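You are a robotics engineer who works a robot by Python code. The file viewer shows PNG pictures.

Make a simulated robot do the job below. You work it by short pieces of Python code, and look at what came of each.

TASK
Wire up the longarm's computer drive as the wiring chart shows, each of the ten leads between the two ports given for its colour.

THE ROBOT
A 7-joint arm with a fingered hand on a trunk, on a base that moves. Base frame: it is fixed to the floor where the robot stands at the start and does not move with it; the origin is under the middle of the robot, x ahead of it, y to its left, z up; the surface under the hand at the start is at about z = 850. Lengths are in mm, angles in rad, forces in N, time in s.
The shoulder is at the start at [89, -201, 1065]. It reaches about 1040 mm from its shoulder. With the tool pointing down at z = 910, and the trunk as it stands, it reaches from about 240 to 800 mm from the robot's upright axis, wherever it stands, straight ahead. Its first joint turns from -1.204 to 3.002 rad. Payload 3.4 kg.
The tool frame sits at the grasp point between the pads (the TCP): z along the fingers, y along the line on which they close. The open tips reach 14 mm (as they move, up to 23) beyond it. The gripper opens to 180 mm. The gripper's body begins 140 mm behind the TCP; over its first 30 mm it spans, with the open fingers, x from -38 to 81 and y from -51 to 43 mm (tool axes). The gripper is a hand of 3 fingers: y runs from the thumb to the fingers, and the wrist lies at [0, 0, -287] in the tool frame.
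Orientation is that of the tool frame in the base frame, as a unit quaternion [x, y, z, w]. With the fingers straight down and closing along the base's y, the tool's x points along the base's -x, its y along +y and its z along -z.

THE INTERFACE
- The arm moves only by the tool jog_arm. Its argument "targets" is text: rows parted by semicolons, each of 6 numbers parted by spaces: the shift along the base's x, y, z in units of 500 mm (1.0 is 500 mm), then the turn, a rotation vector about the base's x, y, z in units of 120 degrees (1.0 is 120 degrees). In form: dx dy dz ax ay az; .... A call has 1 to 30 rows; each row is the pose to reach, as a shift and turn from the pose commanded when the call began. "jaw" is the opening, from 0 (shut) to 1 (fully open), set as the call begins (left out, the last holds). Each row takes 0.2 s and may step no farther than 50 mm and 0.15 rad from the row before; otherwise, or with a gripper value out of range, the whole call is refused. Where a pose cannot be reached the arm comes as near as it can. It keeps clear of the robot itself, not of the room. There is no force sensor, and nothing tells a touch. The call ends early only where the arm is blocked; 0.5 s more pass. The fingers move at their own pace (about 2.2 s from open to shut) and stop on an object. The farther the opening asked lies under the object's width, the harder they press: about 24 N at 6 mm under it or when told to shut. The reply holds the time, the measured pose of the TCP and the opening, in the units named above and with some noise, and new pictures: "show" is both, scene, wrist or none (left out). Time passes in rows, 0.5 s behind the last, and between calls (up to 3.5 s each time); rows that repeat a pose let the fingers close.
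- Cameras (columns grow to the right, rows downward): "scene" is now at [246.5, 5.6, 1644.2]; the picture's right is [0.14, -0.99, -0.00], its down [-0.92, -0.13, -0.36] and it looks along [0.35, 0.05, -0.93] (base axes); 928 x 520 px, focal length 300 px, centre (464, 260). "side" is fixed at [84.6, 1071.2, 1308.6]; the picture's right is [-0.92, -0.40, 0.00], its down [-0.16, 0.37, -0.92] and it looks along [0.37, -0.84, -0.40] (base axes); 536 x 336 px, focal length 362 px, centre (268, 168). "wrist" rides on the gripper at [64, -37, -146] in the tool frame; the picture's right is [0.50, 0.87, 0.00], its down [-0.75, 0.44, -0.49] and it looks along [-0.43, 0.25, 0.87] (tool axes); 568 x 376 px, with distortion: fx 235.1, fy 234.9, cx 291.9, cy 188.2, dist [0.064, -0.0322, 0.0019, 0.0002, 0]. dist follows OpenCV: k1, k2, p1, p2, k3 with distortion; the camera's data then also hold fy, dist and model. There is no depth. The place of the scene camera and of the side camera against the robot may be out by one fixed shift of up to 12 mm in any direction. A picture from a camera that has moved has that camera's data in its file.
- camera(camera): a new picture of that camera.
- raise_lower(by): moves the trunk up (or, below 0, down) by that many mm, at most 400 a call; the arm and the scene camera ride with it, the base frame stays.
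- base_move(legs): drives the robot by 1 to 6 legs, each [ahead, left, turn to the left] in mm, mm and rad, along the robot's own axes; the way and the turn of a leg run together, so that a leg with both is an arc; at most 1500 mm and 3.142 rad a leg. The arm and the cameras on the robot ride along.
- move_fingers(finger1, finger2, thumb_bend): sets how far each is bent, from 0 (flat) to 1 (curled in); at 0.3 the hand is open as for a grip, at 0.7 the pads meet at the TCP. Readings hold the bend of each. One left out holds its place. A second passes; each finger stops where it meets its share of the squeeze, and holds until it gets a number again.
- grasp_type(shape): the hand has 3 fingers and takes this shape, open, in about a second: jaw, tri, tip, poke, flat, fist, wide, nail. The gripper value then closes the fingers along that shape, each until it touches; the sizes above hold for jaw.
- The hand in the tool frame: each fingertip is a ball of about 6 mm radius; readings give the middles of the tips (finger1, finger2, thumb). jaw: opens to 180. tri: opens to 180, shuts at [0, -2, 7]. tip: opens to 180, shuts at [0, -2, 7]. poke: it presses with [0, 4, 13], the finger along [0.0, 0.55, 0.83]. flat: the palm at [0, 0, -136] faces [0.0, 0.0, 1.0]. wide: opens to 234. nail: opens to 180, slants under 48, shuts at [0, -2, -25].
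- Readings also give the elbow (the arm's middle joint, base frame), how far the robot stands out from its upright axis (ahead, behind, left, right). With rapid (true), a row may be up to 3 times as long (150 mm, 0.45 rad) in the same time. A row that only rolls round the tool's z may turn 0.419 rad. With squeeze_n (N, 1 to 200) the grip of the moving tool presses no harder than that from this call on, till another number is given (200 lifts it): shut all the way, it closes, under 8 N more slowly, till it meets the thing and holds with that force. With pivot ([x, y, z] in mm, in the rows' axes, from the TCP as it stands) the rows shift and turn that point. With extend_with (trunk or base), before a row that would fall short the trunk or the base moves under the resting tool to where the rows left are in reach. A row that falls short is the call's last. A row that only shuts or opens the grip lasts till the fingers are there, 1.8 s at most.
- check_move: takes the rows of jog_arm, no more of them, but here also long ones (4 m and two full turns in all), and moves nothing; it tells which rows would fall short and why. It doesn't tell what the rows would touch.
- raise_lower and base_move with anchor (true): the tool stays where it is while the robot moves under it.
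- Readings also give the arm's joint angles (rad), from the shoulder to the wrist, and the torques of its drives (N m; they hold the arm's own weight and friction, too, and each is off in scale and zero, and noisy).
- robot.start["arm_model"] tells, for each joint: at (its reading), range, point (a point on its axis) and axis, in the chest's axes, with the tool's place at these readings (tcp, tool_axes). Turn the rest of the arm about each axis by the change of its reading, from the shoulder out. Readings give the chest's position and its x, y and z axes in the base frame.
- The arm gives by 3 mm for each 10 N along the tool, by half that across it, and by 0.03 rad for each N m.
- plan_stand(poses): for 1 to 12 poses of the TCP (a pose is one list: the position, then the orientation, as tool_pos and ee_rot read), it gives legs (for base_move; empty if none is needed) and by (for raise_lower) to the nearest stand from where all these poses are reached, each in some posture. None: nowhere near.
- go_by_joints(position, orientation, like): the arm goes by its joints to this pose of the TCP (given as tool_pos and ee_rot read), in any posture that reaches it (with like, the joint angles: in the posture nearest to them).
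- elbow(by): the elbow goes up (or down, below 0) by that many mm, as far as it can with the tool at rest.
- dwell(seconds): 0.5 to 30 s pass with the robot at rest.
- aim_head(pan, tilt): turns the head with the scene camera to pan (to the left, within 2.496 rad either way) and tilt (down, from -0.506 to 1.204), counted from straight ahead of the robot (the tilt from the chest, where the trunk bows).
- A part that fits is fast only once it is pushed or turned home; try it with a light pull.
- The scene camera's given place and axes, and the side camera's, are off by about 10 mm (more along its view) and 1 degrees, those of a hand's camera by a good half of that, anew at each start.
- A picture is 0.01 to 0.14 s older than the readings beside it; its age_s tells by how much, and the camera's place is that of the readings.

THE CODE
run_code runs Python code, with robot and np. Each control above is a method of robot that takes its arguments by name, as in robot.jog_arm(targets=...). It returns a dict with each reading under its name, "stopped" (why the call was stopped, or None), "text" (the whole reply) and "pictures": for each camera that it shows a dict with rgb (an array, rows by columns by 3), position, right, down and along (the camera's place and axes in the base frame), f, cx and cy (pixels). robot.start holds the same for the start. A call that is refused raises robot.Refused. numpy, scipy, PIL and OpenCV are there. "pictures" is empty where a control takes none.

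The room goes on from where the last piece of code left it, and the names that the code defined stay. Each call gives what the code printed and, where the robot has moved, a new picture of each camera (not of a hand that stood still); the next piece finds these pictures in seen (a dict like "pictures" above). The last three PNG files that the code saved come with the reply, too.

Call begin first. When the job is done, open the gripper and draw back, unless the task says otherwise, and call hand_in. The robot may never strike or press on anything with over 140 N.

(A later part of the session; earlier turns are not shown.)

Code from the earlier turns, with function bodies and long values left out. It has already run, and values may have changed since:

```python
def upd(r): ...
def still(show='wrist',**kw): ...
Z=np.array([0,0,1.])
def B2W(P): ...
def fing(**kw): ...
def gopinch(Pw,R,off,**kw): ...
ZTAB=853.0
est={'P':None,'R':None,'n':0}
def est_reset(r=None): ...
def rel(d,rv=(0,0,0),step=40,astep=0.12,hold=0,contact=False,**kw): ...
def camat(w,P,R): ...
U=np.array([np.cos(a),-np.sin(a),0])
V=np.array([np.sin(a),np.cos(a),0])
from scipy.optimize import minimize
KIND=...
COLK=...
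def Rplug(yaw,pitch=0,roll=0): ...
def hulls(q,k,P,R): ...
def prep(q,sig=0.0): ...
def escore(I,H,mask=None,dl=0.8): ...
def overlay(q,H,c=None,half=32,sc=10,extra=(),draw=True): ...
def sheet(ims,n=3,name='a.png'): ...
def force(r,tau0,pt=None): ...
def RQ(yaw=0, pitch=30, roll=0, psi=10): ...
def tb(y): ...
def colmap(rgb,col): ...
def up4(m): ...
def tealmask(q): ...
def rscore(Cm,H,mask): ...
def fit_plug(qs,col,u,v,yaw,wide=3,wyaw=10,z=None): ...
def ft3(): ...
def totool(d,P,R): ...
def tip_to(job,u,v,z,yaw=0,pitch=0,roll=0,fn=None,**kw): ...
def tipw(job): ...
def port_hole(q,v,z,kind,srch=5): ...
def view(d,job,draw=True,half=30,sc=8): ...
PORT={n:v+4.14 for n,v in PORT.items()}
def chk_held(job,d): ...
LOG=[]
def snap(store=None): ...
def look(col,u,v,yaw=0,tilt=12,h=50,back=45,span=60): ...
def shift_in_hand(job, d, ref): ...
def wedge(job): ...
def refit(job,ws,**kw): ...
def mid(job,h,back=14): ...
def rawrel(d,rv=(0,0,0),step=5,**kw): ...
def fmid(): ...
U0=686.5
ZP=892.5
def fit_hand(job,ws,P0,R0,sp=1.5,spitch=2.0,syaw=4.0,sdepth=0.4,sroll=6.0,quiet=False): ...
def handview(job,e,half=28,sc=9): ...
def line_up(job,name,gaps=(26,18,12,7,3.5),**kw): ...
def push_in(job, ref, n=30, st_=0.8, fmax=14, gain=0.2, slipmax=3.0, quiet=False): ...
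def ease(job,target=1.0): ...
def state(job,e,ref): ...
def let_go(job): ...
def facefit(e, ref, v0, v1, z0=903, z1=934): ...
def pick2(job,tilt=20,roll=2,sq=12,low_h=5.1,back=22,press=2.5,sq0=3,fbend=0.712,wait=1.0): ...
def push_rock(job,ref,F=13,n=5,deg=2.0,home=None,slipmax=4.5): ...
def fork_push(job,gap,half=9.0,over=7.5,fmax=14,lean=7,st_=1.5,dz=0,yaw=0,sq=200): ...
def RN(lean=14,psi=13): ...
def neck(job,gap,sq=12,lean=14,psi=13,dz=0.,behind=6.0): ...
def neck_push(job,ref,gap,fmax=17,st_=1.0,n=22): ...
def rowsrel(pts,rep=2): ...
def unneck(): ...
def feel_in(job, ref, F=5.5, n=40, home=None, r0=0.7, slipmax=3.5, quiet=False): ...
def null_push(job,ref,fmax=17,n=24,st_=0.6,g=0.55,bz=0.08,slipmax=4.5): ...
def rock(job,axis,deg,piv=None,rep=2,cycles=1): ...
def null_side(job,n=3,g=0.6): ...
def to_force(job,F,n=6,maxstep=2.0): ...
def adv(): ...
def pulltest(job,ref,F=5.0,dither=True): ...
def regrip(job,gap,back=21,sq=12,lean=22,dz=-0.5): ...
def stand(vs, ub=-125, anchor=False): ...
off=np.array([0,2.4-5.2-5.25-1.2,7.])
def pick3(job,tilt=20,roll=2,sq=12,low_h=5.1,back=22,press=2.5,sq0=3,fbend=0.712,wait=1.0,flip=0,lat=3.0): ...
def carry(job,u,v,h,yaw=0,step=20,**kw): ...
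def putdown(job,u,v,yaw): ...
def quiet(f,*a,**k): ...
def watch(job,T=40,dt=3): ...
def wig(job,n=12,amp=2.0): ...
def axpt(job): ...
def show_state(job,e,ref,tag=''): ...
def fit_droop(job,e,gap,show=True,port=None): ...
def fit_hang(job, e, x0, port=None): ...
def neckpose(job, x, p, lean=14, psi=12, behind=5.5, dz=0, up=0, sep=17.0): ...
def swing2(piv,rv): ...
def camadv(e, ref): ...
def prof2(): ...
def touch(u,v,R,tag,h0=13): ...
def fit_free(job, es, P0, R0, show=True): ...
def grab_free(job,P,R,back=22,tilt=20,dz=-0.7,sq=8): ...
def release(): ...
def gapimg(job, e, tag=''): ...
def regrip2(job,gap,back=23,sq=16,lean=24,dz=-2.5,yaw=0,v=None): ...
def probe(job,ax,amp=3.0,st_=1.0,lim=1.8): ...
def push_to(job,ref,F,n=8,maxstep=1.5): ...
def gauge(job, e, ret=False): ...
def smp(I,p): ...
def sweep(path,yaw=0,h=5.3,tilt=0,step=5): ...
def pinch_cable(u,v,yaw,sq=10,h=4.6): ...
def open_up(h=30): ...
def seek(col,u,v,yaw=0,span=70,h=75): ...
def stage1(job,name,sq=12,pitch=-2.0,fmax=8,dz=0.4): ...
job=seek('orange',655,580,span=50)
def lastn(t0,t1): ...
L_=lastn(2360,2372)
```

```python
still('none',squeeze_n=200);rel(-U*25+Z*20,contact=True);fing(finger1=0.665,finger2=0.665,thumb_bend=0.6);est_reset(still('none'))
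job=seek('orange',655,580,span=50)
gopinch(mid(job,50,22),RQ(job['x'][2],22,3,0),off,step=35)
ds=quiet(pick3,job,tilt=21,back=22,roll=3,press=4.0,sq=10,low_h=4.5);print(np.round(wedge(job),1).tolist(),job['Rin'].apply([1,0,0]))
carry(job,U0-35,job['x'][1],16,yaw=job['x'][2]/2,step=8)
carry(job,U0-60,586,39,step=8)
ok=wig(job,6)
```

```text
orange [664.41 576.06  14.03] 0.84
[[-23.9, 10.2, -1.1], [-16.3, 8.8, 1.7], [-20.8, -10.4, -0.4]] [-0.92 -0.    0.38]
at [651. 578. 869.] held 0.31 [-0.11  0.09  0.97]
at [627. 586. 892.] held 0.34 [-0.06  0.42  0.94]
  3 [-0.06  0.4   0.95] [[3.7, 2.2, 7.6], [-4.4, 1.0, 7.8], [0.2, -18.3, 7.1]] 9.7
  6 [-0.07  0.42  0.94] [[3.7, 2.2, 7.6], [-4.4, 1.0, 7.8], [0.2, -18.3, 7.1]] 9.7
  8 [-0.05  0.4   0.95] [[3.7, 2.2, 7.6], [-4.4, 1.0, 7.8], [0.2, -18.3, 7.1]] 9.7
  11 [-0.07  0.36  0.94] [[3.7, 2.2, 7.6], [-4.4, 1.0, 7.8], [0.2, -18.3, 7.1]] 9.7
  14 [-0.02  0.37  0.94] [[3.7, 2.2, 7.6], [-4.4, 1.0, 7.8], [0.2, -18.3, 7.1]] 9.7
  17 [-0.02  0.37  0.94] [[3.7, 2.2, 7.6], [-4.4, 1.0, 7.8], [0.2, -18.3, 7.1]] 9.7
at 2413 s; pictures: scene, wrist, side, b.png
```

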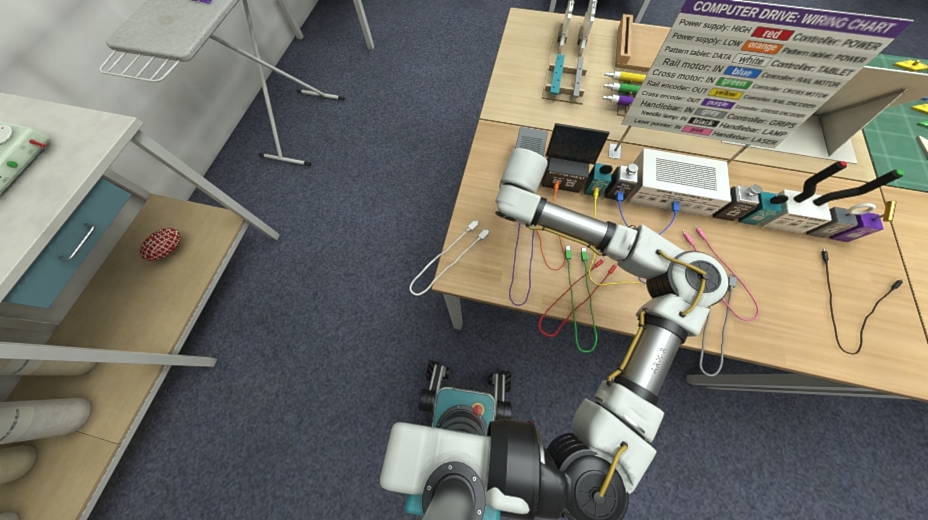

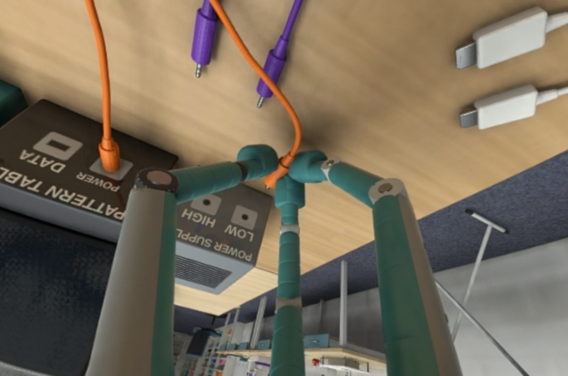

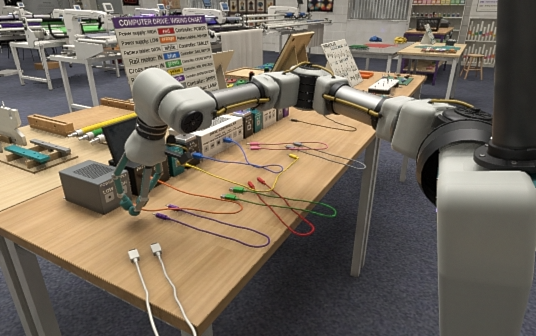

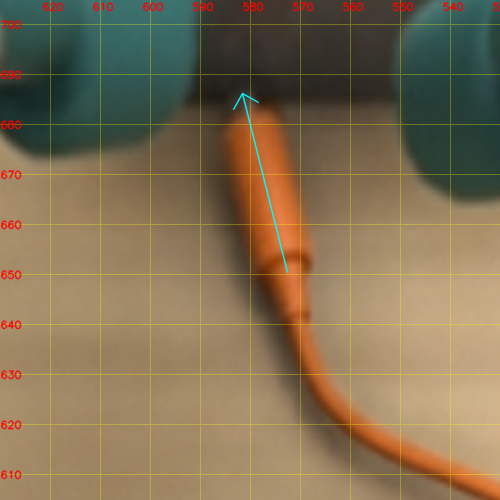

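```python
v,z=586.5,891.7
tip_to(job,U0-18,v,z,step=8);tip_to(job,U0-11,v,z,step=4);e=snap();hh=port_hole(e['q'],v,z,'barrel');print(hh);job['port']=(hh[0],hh[1]);
tip_to(job,U0-10,hh[0],hh[1]+0.4,step=4);ref=snap();job['tau0']=np.array(ref['r']['joint torques']);seq=[ref]
for i in range(9):
    rawrel(U*1.0);e=snap();seq.append(e);sh=shift_in_hand(job,e,ref);print('gap %.1f'%(U0-tipw(job)[0]),np.round(force(e['r'],job['tau0']),1),np.round(sh,2),ft3(),e['r']['time'])
    if sh[2]<0.9 or abs(sh[:2]).max()>0.5: break
sheet([view(e,job,sc=6,draw=(i%2==0)) for i,e in enumerate(seq)],5)
```

```text
(np.float64(586.8409415315837), np.float64(892.3153551389775), 0.9760414958000183)
gap 9.1 [-0.4 -0.   0.5] [0. 0. 1.] [[3.7, 2.2, 7.6], [-4.4, 1.0, 7.8], [0.2, -18.3, 7.1]] 2417.4
gap 8.1 [-0.1 -0.1  0. ] [0.04 0.01 1.  ] [[3.7, 2.2, 7.6], [-4.4, 1.0, 7.8], [0.2, -18.3, 7.1]] 2418.1
gap 7.1 [-0.4 -0.1  0.5] [ 0.05 -0.03  1.  ] [[3.7, 2.2, 7.6], [-4.4, 1.0, 7.8], [0.2, -18.3, 7.1]] 2418.8
gap 6.1 [-0.9 -0.2  0.7] [ 0.02 -0.03  1.  ] [[3.7, 2.2, 7.6], [-4.4, 1.0, 7.8], [0.2, -18.3, 7.1]] 2419.9
gap 5.1 [-0.4 -0.   0.6] [ 0.07 -0.06  1.  ] [[3.7, 2.2, 7.6], [-4.4, 1.0, 7.8], [0.2, -18.3, 7.1]] 2420.8
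gap 4.1 [-0.  -0.1 -0. ] [ 0.03 -0.07  1.  ] [[3.7, 2.2, 7.6], [-4.4, 1.0, 7.8], [0.2, -18.3, 7.1]] 2421.7
gap 3.1 [ 0.1 -0.   0.2] [ 19.62 -28.39   0.43] [[6.0, 2.6, 7.4], [-6.0, 2.0, 8.3], [-0.3, -6.5, 8.1]] 2423.4
at 2423 s; pictures: scene, wrist, side, a.png
```

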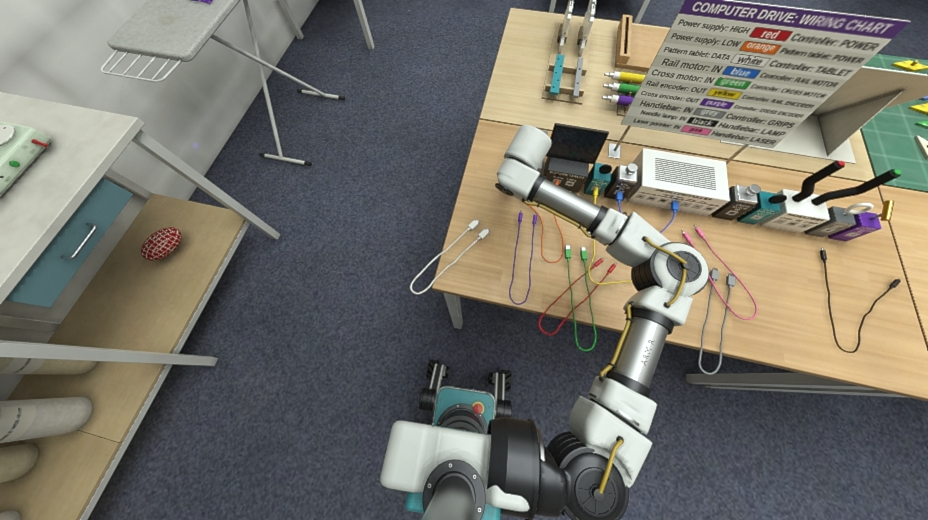

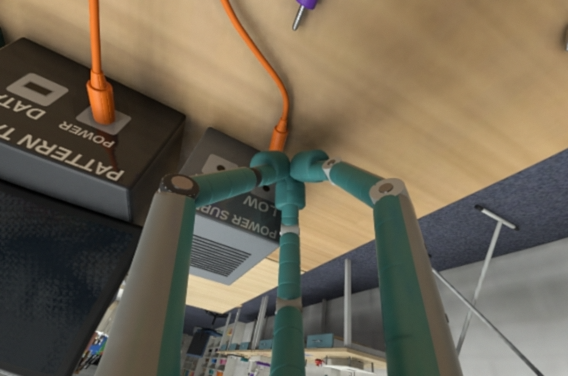

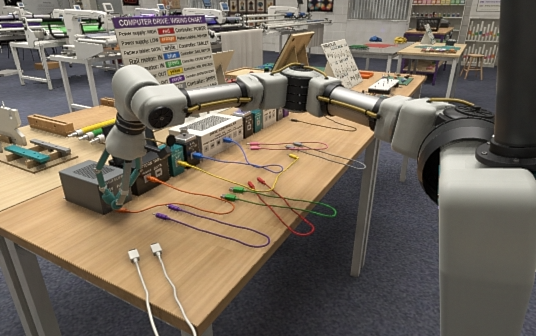

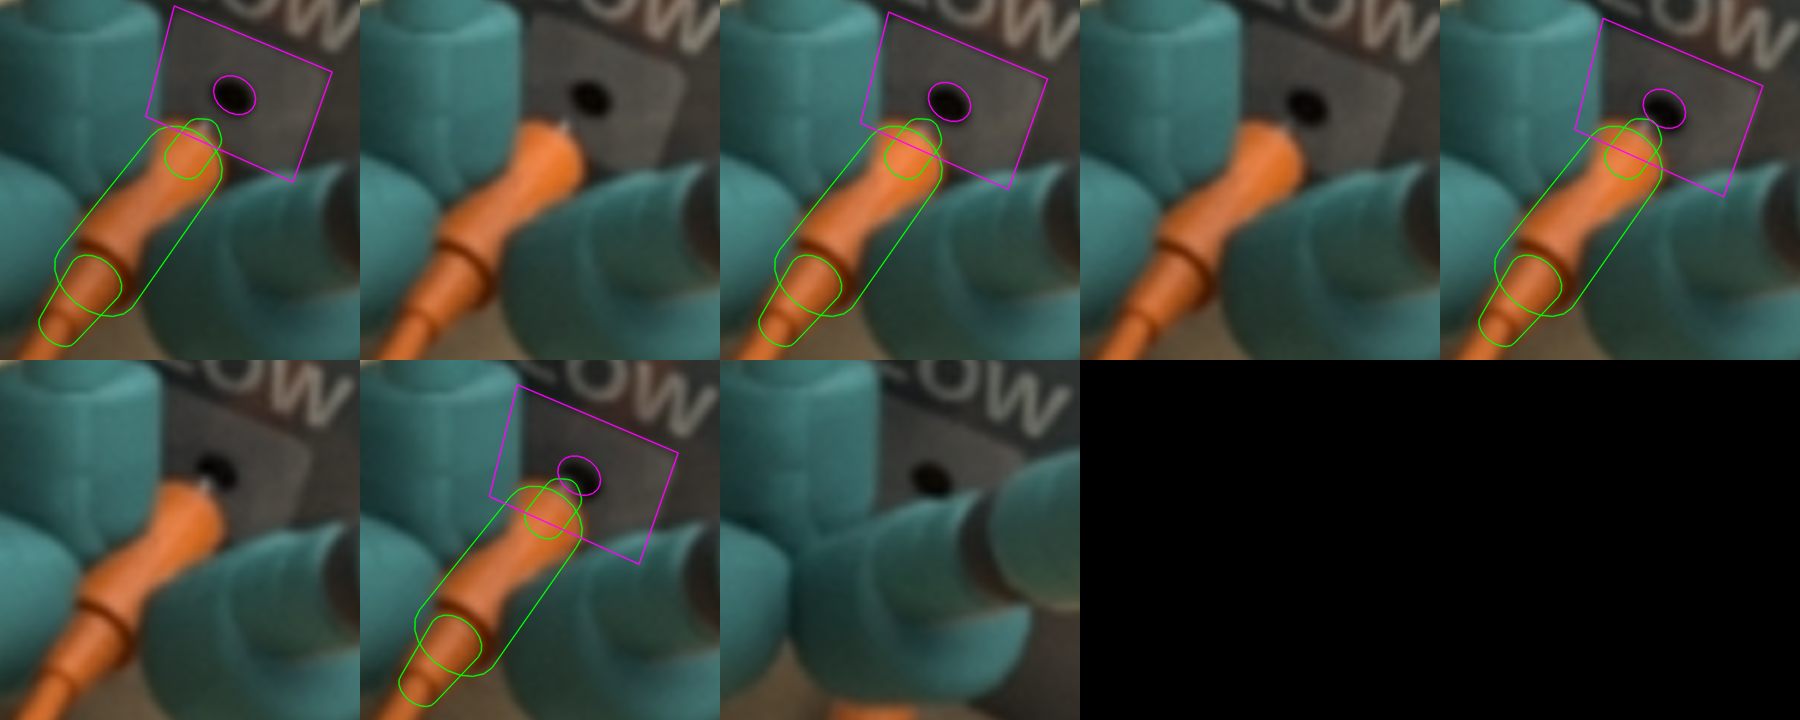

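```python
def reset_hand():
    still('none',squeeze_n=200);rel(-U*25+Z*20,contact=True);fing(finger1=0.665,finger2=0.665,thumb_bend=0.6);est_reset(still('none'))
reset_hand()
job=seek('orange',655,580,span=50)
gopinch(mid(job,50,22),RQ(job['x'][2],22,3,0),off,step=35)
ds=pick3(job,tilt=20,back=22,roll=3,press=4.0,sq=4,sq0=3,low_h=4.5)
carry(job,U0-35,job['x'][1],16,yaw=job['x'][2]/2,step=8)
v,z=586.7,891.9
carry(job,U0-18,v,z-ZTAB,step=10);tip_to(job,U0-11,v,z,step=4);e=snap();hh=port_hole(e['q'],v,z,'barrel');print(hh);job['port']=(hh[0],hh[1]);
tip_to(job,U0-6,hh[0],hh[1]+0.5,step=4);ref=snap();job['tau0']=np.array(ref['r']['joint torques']);seq=[ref]
r=rawrel(U*8.0,step=8,show='wrist');print(r['fingertips']);e=snap();seq.append(e);show_state(job,e,ref)
sheet([view(ref,job),view(ref,job,draw=False),overlay(camat(r['pictures']['wrist'],est['P'],est['R']),[],c=(277,175),half=30,sc=8,draw=False),view(e,job,draw=False)],4)
```

```text
orange [662.92 578.67  13.31] 0.83
preset [[5.0, 2.4, 6.2], [-5.1, 2.0, 6.2], [0.6, -22.1, 7.3]]
fit [662.73 579.21  13.08] 0.54
fit [662.28 580.    14.03] 0.56
fit [660.67 579.34  13.02] 0.62
shut [[5.2, 2.6, 6.9], [-5.2, 2.2, 6.7], [0.5, -17.7, 7.5]] 11.9
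hand fit: shift [0.51 0.6  0.13] yaw,pitch,roll [ 1.34 -0.33 -0.  ] score 5.69 0.41
[[-25.2, 10.4, -1.8], [-15.5, 9.6, 2.0], [-20.9, -10.0, -1.8]]
pressed [[5.3, 1.7, 6.0], [-5.2, 2.2, 6.7], [0.5, -17.7, 7.5]] [ 1.7  -1.37  5.62] [-0.24  0.32  1.  ]
squeezed [[5.3, 1.7, 6.0], [-5.1, 2.2, 8.1], [0.5, -17.7, 7.5]] [ 1.19 -1.55  5.61] [-0.57  0.23  1.  ]
lifted [[5.1, 3.6, 7.1], [-3.8, 2.2, 7.7], [0.5, -17.7, 7.5]] [ 0.22 -0.23  0.99]
hand fit: shift [ 0.13 -0.19  0.07] yaw,pitch,roll [-0.07 -1.33  0.  ] score 5.64 0.35
in hand [-19.04  -7.28  14.1 ] [-0.93  0.01  0.37] tips on plug [[-24.9, 11.3, -1.8], [-16.4, 9.6, 0.8], [-20.7, -10.1, -1.6]]
at [651. 579. 869.] held 0.44 [-0.05  0.2   0.97]
at [669. 587. 892.] held 0.54 [-0.05  0.21  0.97]
(np.float64(586.9711778233449), np.float64(891.3582975457111), 0.9737401008605957)
[[4.7, 1.3, 7.2], [-5.1, 1.3, 7.0], [0.1, -14.8, 6.6]]
 F [ 1.   0.1 -0.7] slip 28.9 depth -26.5 [[5.0, 3.5, 7.6], [-4.9, 3.0, 8.2], [0.0, -7.5, 8.3]]
at 2451 s; pictures: scene, wrist, side, b.png, a.png
```

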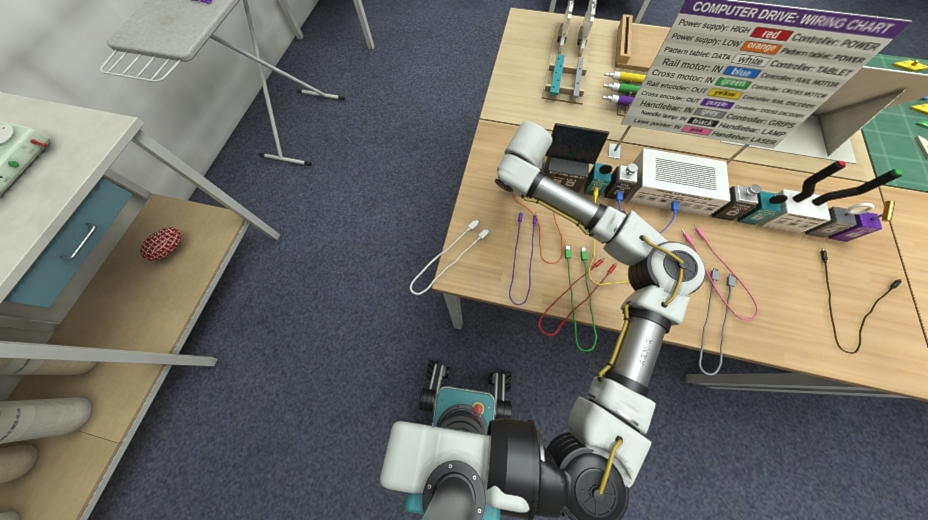

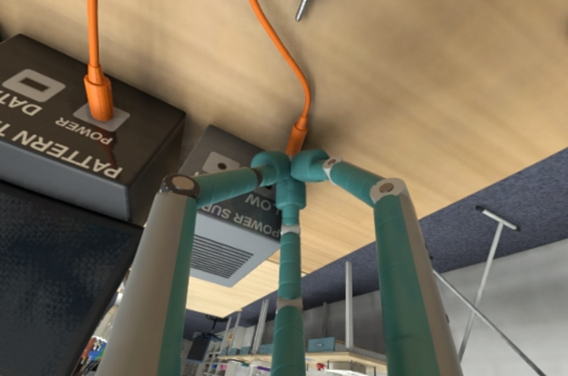

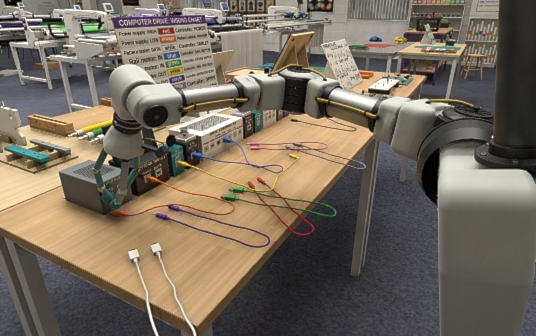

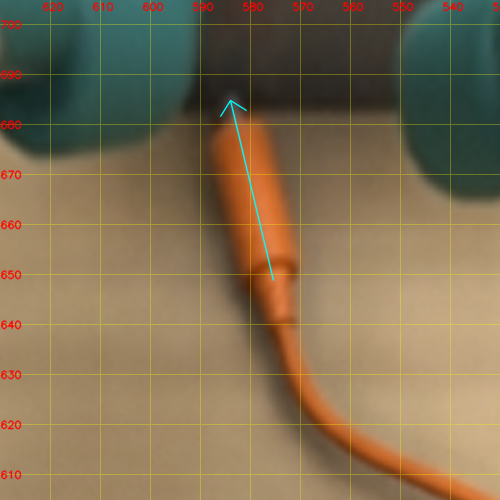

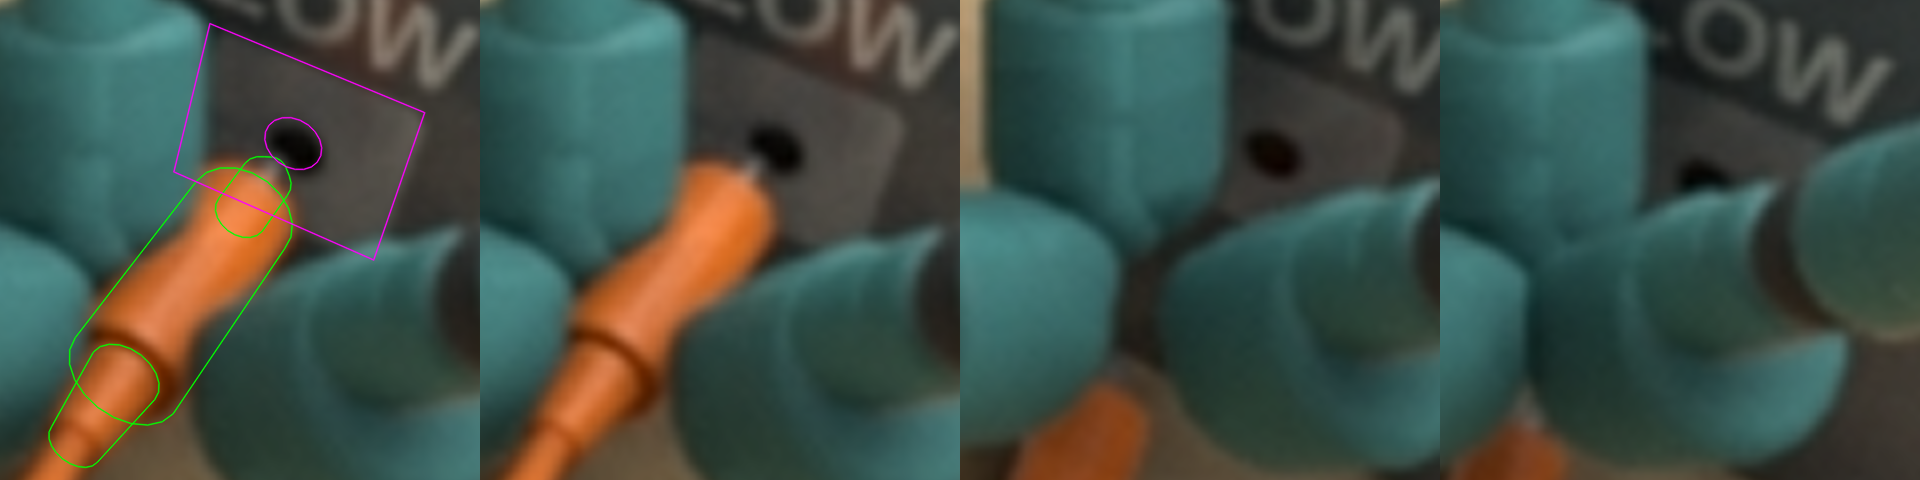

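```python
reset_hand()
job=seek('orange',650,590,span=50)
fs=look('purple',556,530,h=70,back=25,span=60,tilt=8)
```

```text
orange [657.55 591.15  13.37] 0.84
purple [556.24 505.4    0.71] 0.58
purple [551.17 549.26 183.68] 0.39
at 2457 s; pictures: scene, wrist, side, b.png, a.png
```

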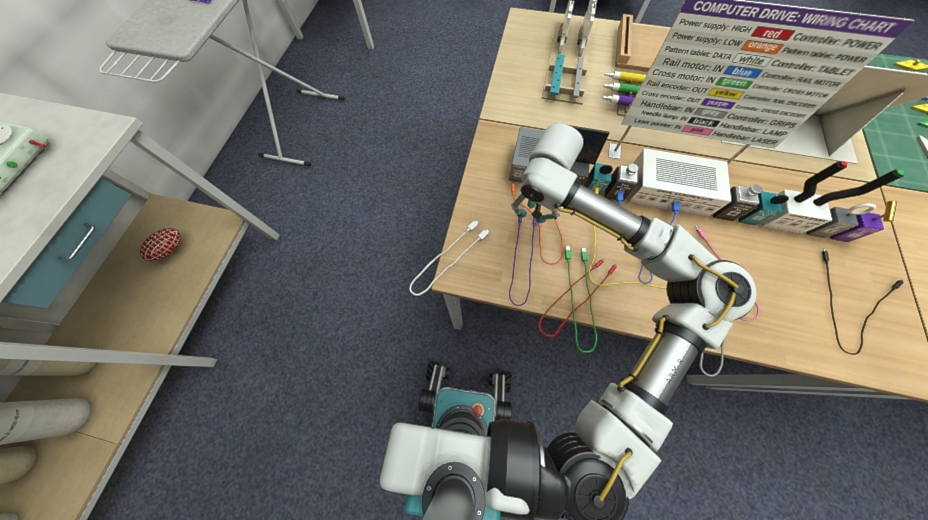

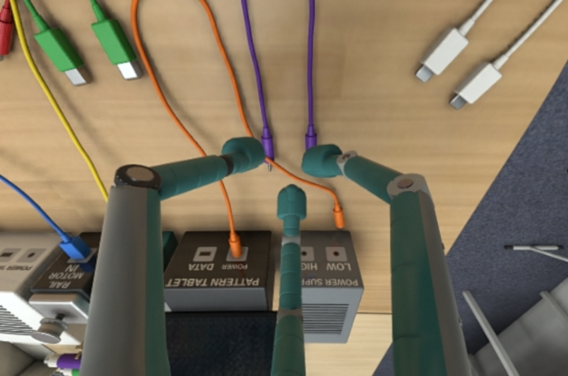

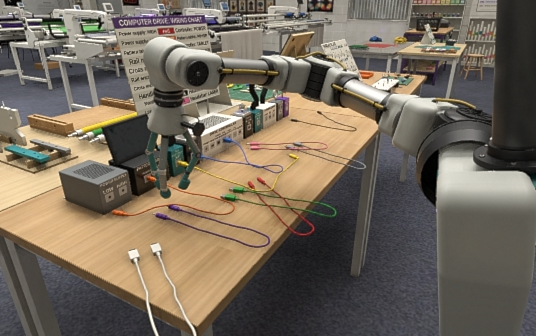

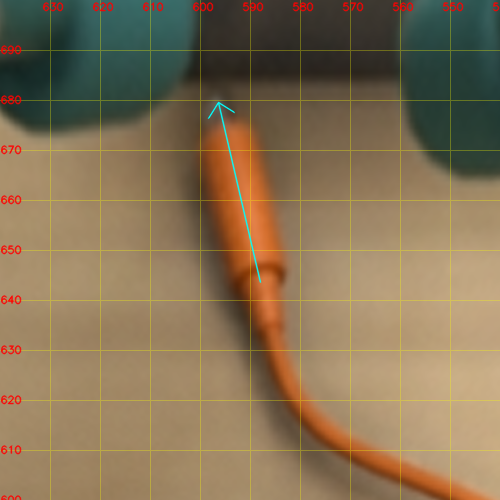

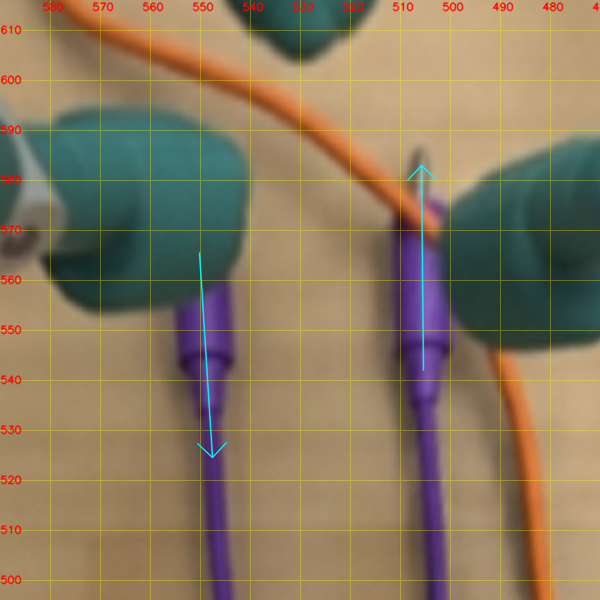

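```python
def anvil(job,acol,ax,depth=2.5,sq=12):
    # press the held plug lengthwise on a lying round plug
    k=job['k'];ka=KIND[COLK[acol]];c,s_=np.cos(np.radians(ax[2])),np.sin(np.radians(ax[2]));top=ka['h']+k['h']/2
    at=lambda ax,h,dv=0:(ax[0]+(job['back']+k['Lt'])*np.cos(np.radians(ax[2]))-dv*s_,ax[1]+(job['back']+k['Lt'])*np.sin(np.radians(ax[2]))+dv*c,h)
    e=carry(job,*at(ax,top+16,0),yaw=ax[2],step=10)
    x,PR,s=fit_plug([e['q']],acol,*ax,wide=3,wyaw=5);print('anvil',x,round(s,2));im=overlay(e['q'],hulls(e['q'],ka,*PR),half=40,sc=6)
    if s>0.25 and np.hypot(*(x-ax)[:2])<5: ax=np.array([ax[0],x[1],ax[2]]) if abs(ax[2])<30 else x
    u,v,_=at(ax,0);tip_to(job,u,v,ZTAB+top+4,yaw=ax[2],step=5);tip_to(job,u,v,ZTAB+top+2,yaw=ax[2],step=2);e0=snap();tau0=np.array(e0['r']['joint torques']);seq=[e0];h=2
    for i in range(8):
        rawrel(-Z*1.0);h-=1;e=snap();seq.append(e);f=force(e['r'],tau0);sh=shift_in_hand(job,e,e0);print(h,np.round(f,1),np.round(sh,2),ft3())
        if h+0.45*f[2]<-depth or f[2]>7: break
    return e0,seq,im
gopinch(mid(job,50,22),RQ(job['x'][2],22,3,0),off,step=35)
ds=quiet(pick3,job,tilt=20,back=22,roll=3,press=3.0,sq=4,sq0=3,low_h=4.5);print(np.round(wedge(job),1).tolist(),job['Rin'].apply([1,0,0]))
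carry(job,U0-35,job['x'][1],22,yaw=job['x'][2]/2,step=8)
e0,seq,im=anvil(job,'purple',np.array([555,549.4,3.]))
sheet([im]+[overlay(e['q'],[],c=(283,168),half=40,sc=6,draw=False) for e in (seq[0],seq[len(seq)//2],seq[-1])],4)
```

```text
[[-23.4, 10.7, -2.6], [-14.5, 10.1, 1.6], [-19.3, -10.2, -0.1]] [-0.93  0.01  0.38]
at [651. 592. 875.] held 0.46 [-0.04  0.09  0.99]
at [586. 551. 886.] held 0.43 [0.06 0.08 0.98]
anvil [555.04 551.15   3.5 ] 0.01
1 [ 1.5 -0.1  2. ] [-0.03  1.    1.  ] [[4.5, 2.8, 8.3], [-5.3, 2.2, 6.4], [-0.9, -17.9, 6.6]]
0 [ 0.2 -0.4  3.9] [-0.18  1.09  1.  ] [[4.5, 2.8, 8.3], [-5.3, 2.2, 6.4], [-0.9, -17.9, 6.6]]
-1 [ 0.6 -0.6  4.7] [-0.6   1.39  0.99] [[3.1, 2.5, 7.1], [-5.3, 2.2, 6.4], [-0.9, -17.9, 6.6]]
-2 [ 0.9 -0.4  4.8] [-0.87  1.9   0.98] [[3.1, 2.5, 7.1], [-5.3, 2.2, 6.4], [-0.9, -17.9, 6.6]]
-3 [-0.  -0.5  6. ] [-0.9   2.05  0.98] [[3.1, 2.5, 7.1], [-5.3, 2.2, 6.4], [-0.9, -17.9, 6.6]]
-4 [ 0.4 -0.5  7.6] [-0.99  2.35  0.98] [[3.1, 2.5, 7.1], [-5.7, 2.5, 6.9], [-0.9, -17.9, 6.6]]
at 2485 s; pictures: scene, wrist, side, a.png
```

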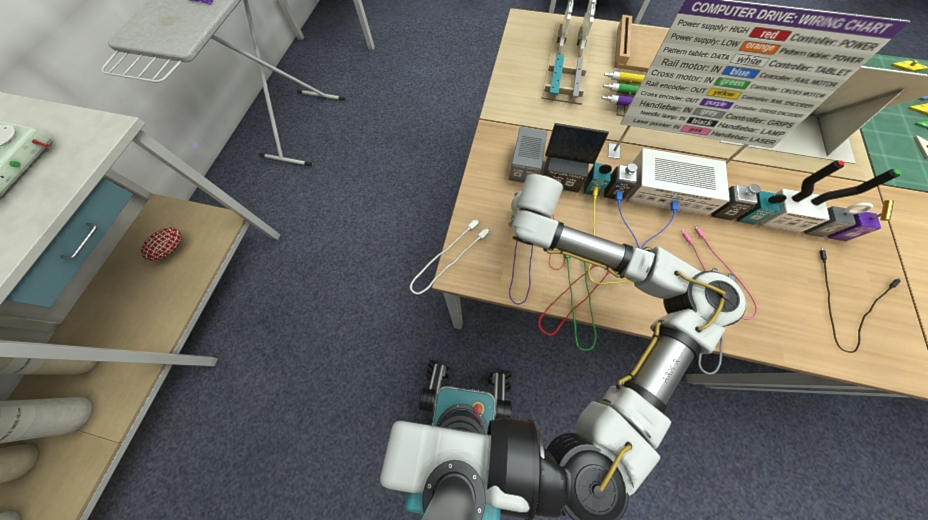

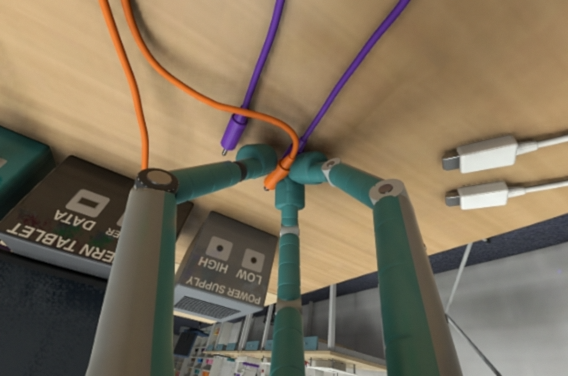

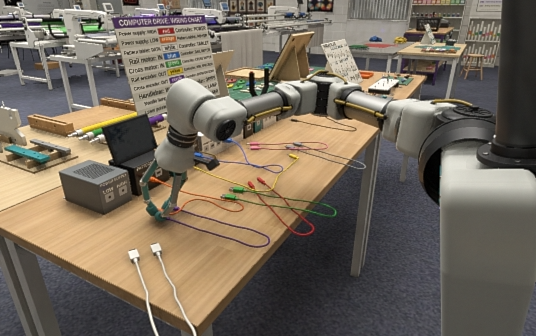

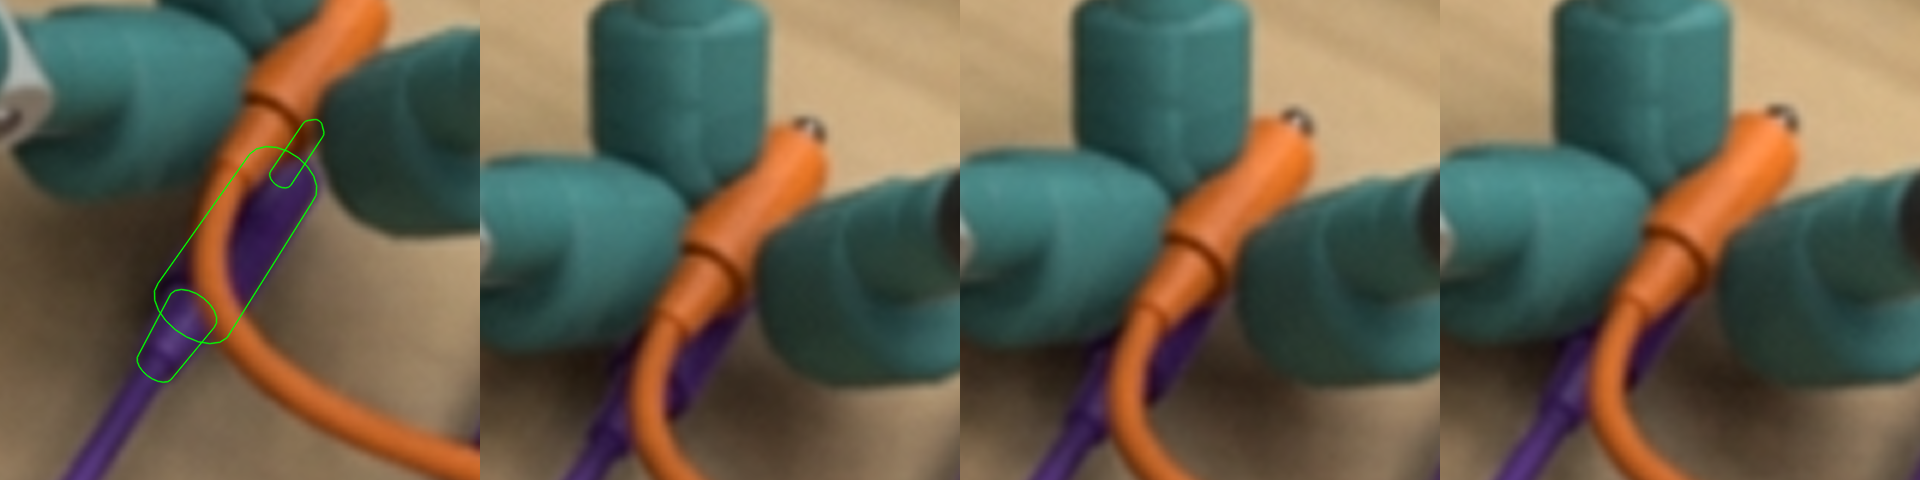

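```python
tau0=np.array(e0['r']['joint torques']);seq=[seq[-1]]
for sq in(2.5,1.5):
    still('none',jaw=0,squeeze_n=sq);upd(robot.dwell(seconds=0.5));e=snap();seq.append(e);print(sq,np.round(force(e['r'],tau0),1),np.round(shift_in_hand(job,e,e0),2),ft3())
    if force(e['r'],tau0)[2]<4.5: break
sheet([overlay(e['q'],[],c=(283,168),half=40,sc=6,draw=False) for e in seq],3)
```

```text
2.5 [ 0.9  0.2 -0.7] [-7.88 13.22  0.54] [[4.2, 0.6, 7.2], [-5.7, 0.6, 8.1], [-0.5, -16.7, 6.9]]
at 2486 s; pictures: scene, wrist, side, a.png
```

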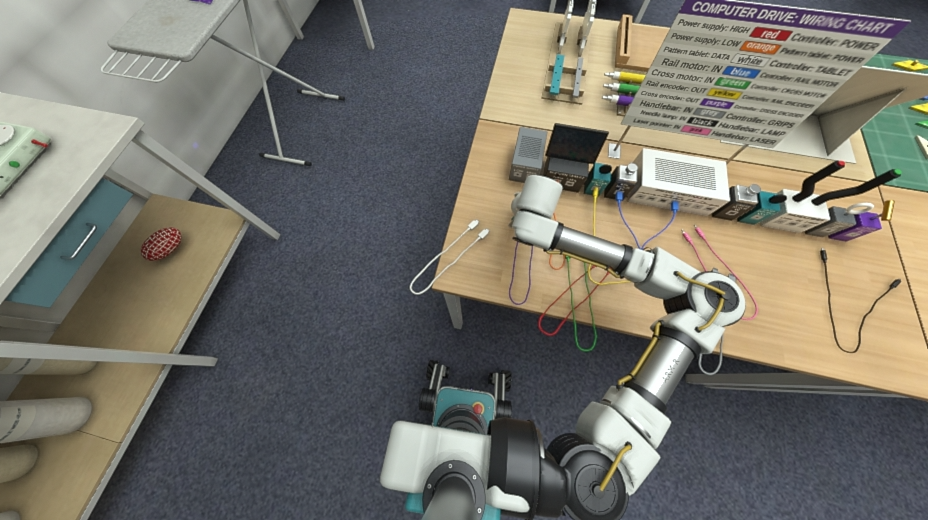

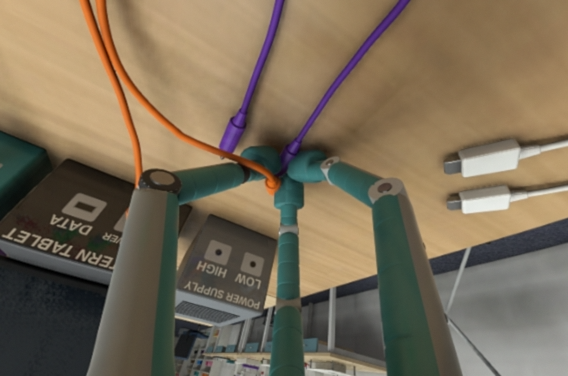

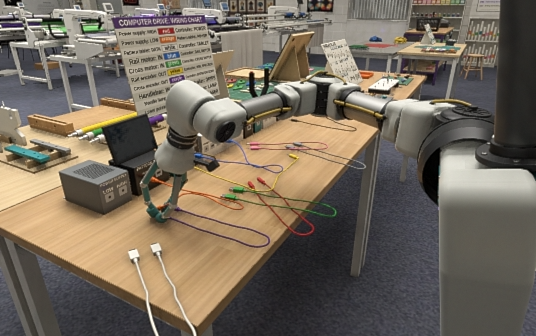

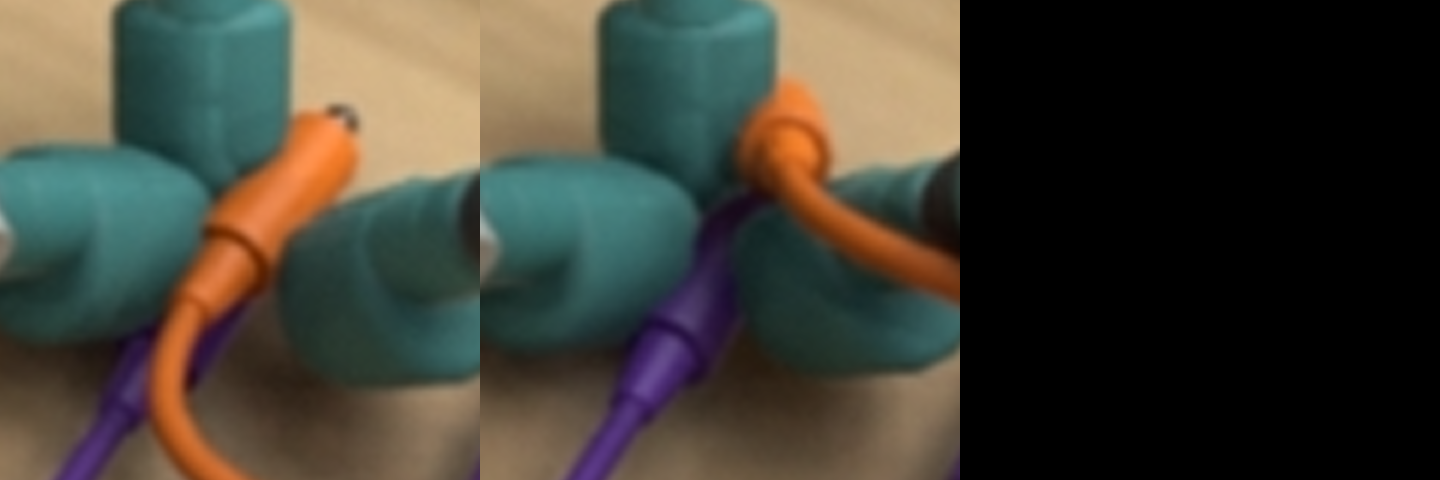

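```python
still('none',squeeze_n=200);fing(finger1=0.67,finger2=0.67,thumb_bend=0.6);e1=snap();rel(Z*8,step=4,contact=True);fing(finger1=0.63,finger2=0.63,thumb_bend=0.57);e2=snap()
rel(Z*25,step=5,contact=True);e3=snap()
sheet([overlay(e['q'],[],c=(283,160),half=80,sc=3,draw=False) for e in(e1,e2,e3)],3)
```

```text
at 2493 s; pictures: scene, wrist, side, a.png
```

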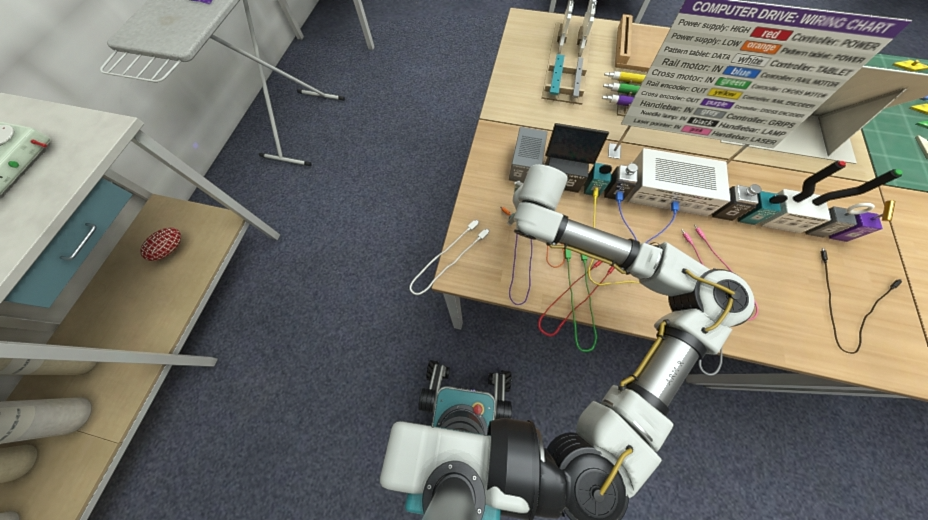

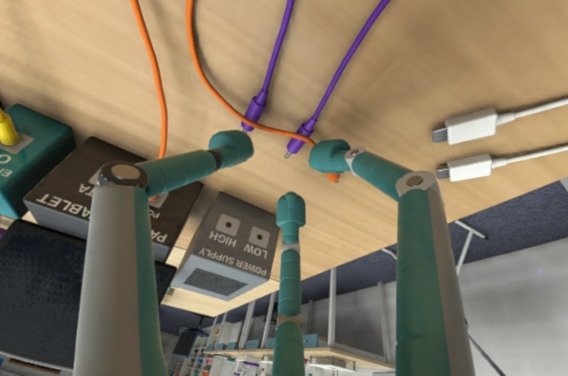

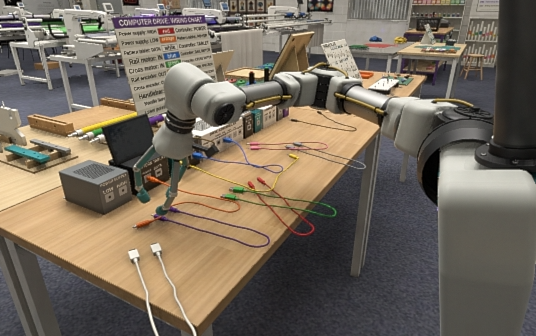

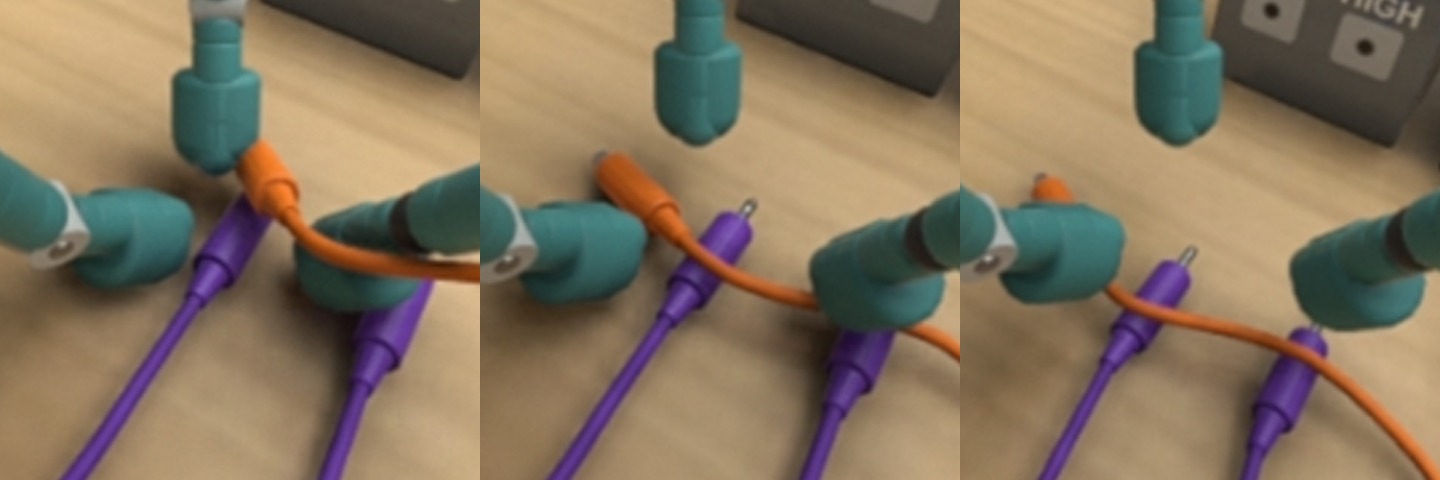

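```python
fing(finger1=0.665,finger2=0.665,thumb_bend=0.6);est_reset(still('none'))
job=seek('orange',578,590,span=50)
def fit_prop(job,es,show=True):
    # a plug with its nose on the table: u, v of its front, pitch, yaw
    k=job['k'];D=[(e['q'],tealmask(e['q']),up4(colmap(e['q']['rgb'],job['col'])),prep(e['q'])) for e in es];x0=job['x'];P0=mid(job,k['h']/2,0)
    def PR(x):
        pit=x[3]*2;dz=max(0,k['Lt']*np.sin(np.radians(-pit))+k['ht']/2-k['h']/2)
        return P0+U*x[0]+V*x[1]+Z*(dz+x[4]),Rplug(x0[2]+x[2]*2,pit)
    def f(x):
        P,R=PR(x);return -np.mean([escore(I,H,m,0.7)+1.5*rscore(C,H,m) for q,m,C,I in D for H in [hulls(q,k,P,R)]])+0.05*x[4]**2
    best=None
    for p0 in(0,-4):
        x=np.array([0,0,0,p0,0.])
        for it in range(2): r_=minimize(f,x,method='Nelder-Mead',options=dict(initial_simplex=x+np.vstack([np.zeros(5),np.eye(5)*.9]),xatol=.03,fatol=1e-4));x=r_.x
        if best is None or r_.fun<best.fun: best=r_
    x=best.x;P,R=PR(x);print('front',np.round(B2W(P),1),'pitch %.1f yaw %.1f score %.2f; axis at the grip %.1f over the table'%(x[3]*2,x0[2]+x[2]*2,-best.fun,(P+R.apply([-22,0,0]))[2]-ZTAB))
    if show: sheet([overlay(q,hulls(q,k,P,R),half=36,sc=6) for q,m,C,I in D],len(D))
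    return P,R
def views3(job,h=42):
    y=job['x'][2];es=[]
    for dy,tl,rl in((-70,12,0),(60,12,0),(0,15,0)):
        yy=np.clip(y+dy,-150,100);gopinch(mid(job,h,14),RQ(yy,tl,rl,0),np.array([-3,-6,7.]),step=30);es.append(snap())
    return es
es=views3(job);P,R=fit_prop(job,es)
```

```text
orange [568.19 598.77  58.4 ] 0.79
front [573.5 610.  858.5] pitch -7.5 yaw 56.6 score 6.25; axis at the grip 8.3 over the table
at 2504 s; pictures: scene, wrist, side, b.png, a.png
```

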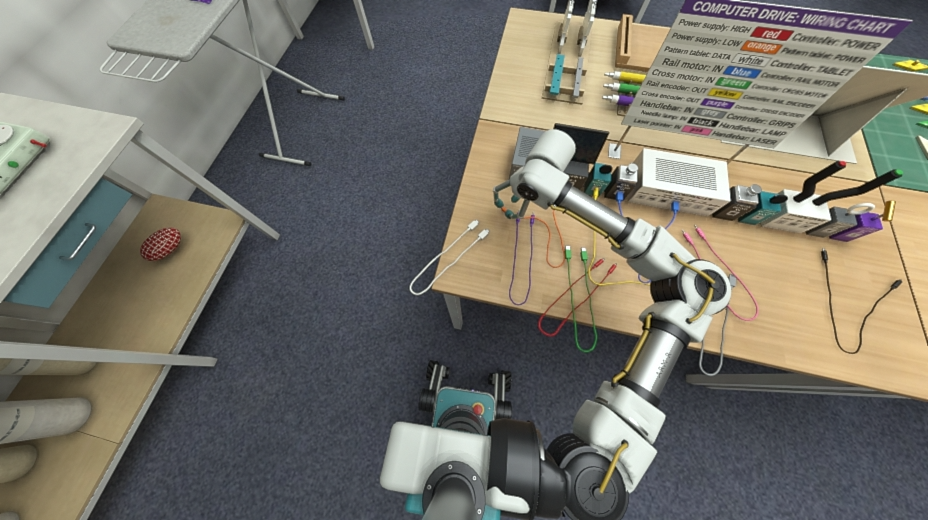

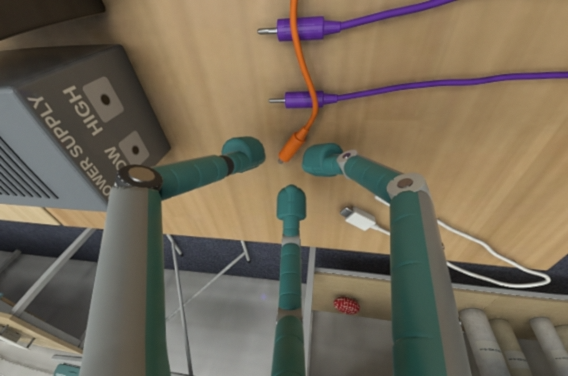

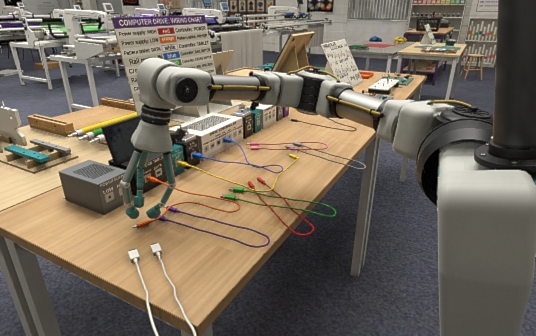

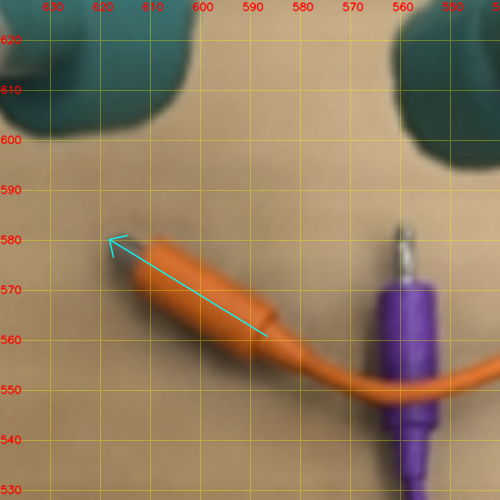

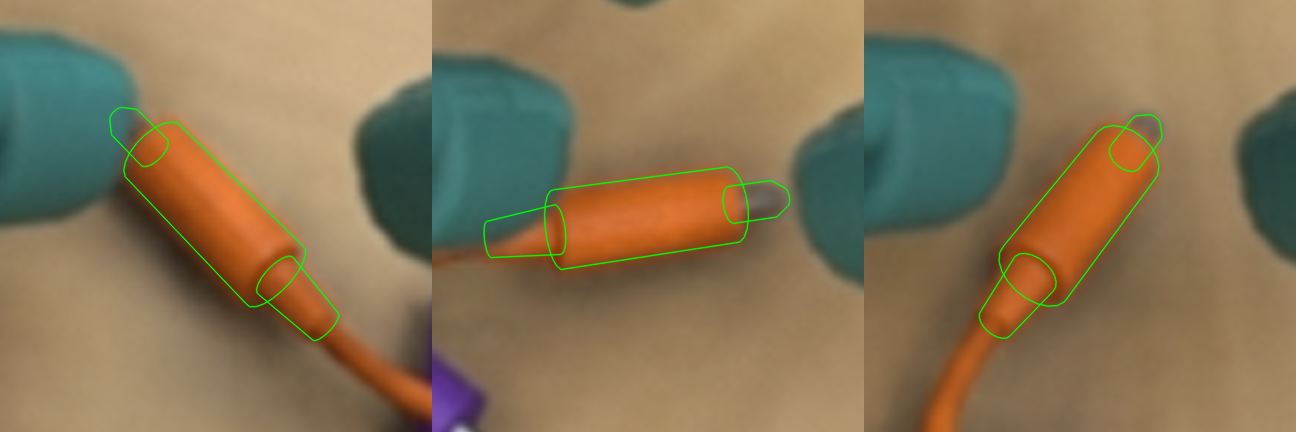

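```python
def nudge_fit(job,e,P,R):
    k=job['k'];q=e['q'];m=tealmask(q);C=up4(colmap(q['rgb'],job['col']));I=prep(q)
    f=lambda x:-(lambda H:escore(I,H,m,0.7)+1.5*rscore(C,H,m))(hulls(q,k,P+U*x[0]+V*x[1],R))+0.01*(x@x)
    x=min([np.array([a,b],float) for a in(-2,0,2) for b in(-2,0,2)],key=f)
    x=minimize(f,x,method='Nelder-Mead',options=dict(initial_simplex=x+np.array([[0,0],[.6,0],[0,.6]]),xatol=.03)).x;print('nudge',np.round(x,1));return P+U*x[0]+V*x[1]
def grab_free(job,P,R,back=22,tilt=20,dz=-2.0,sq=10):
    job['back']=back;Rh=R*Rplug(0).inv()*RQ(0,tilt,0,0);o=np.array([0,-8.9,7.]);G=lambda P,up:P+R.apply([-back,0,dz+up])
    gopinch(G(P,26),Rh,o,step=25);still('none',squeeze_n=200);fing(finger1=0.68,finger2=0.68,thumb_bend=tb(-27.5));fing(finger1=0.708,finger2=0.708,thumb_bend=tb(-22.5))
    gopinch(G(P,14),Rh,o,step=6);P=nudge_fit(job,snap(),P,R)
    gopinch(G(P,3),Rh,o,step=5);gopinch(G(P,0),Rh,o,step=2,contact=True,tmargin=-3);e0=snap();P=nudge_fit(job,e0,P,R);job['tau0']=np.array(e0['r']['joint torques']);job['Pin'],job['Rin']=totool(e0,P,R)
    still('none',jaw=0,squeeze_n=3);upd(robot.dwell(seconds=0.5));e1=snap();print('3 N',ft3())
    still('none',jaw=0,squeeze_n=sq);upd(robot.dwell(seconds=0.5));e2=snap();print(sq,'N',ft3(),np.round(force(e2['r'],job['tau0']),1))
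    job['Pin']=job['Pin']+[0,1.0,0];job['ty']=ft3()[2][1]
    return [e0,e1,e2]
g=grab_free(job,P,R,dz=-2.2)
rel(Z*8,step=3,contact=True);e=snap();g.append(e);refit(job,[e['w'],snap()['w']],spitch=1.0,sdepth=0.5);job['ref0']=e
sheet([view(x,job) for x in g],4)
```

```text
nudge [-0.5  0. ]
nudge [0.1 0.3]
3 N [[4.7, 2.1, 8.1], [-5.2, 2.6, 8.4], [-0.5, -17.8, 6.8]]
10 N [[4.4, 3.2, 8.0], [-3.9, 3.0, 8.3], [0.0, -16.8, 7.4]] [ 0.4  0.  -0.2]
hand fit: shift [1.03 0.35 0.19] yaw,pitch,roll [-0.01 -0.81 -0.  ] score 5.97 0.52
in hand [-21.65  -6.68  12.8 ] [-0.93 -0.    0.36] tips on plug [[-26.1, 9.9, -4.8], [-18.2, 9.7, -2.1], [-22.2, -10.1, -2.6]]
at 2516 s; pictures: scene, wrist, side, a.png
```

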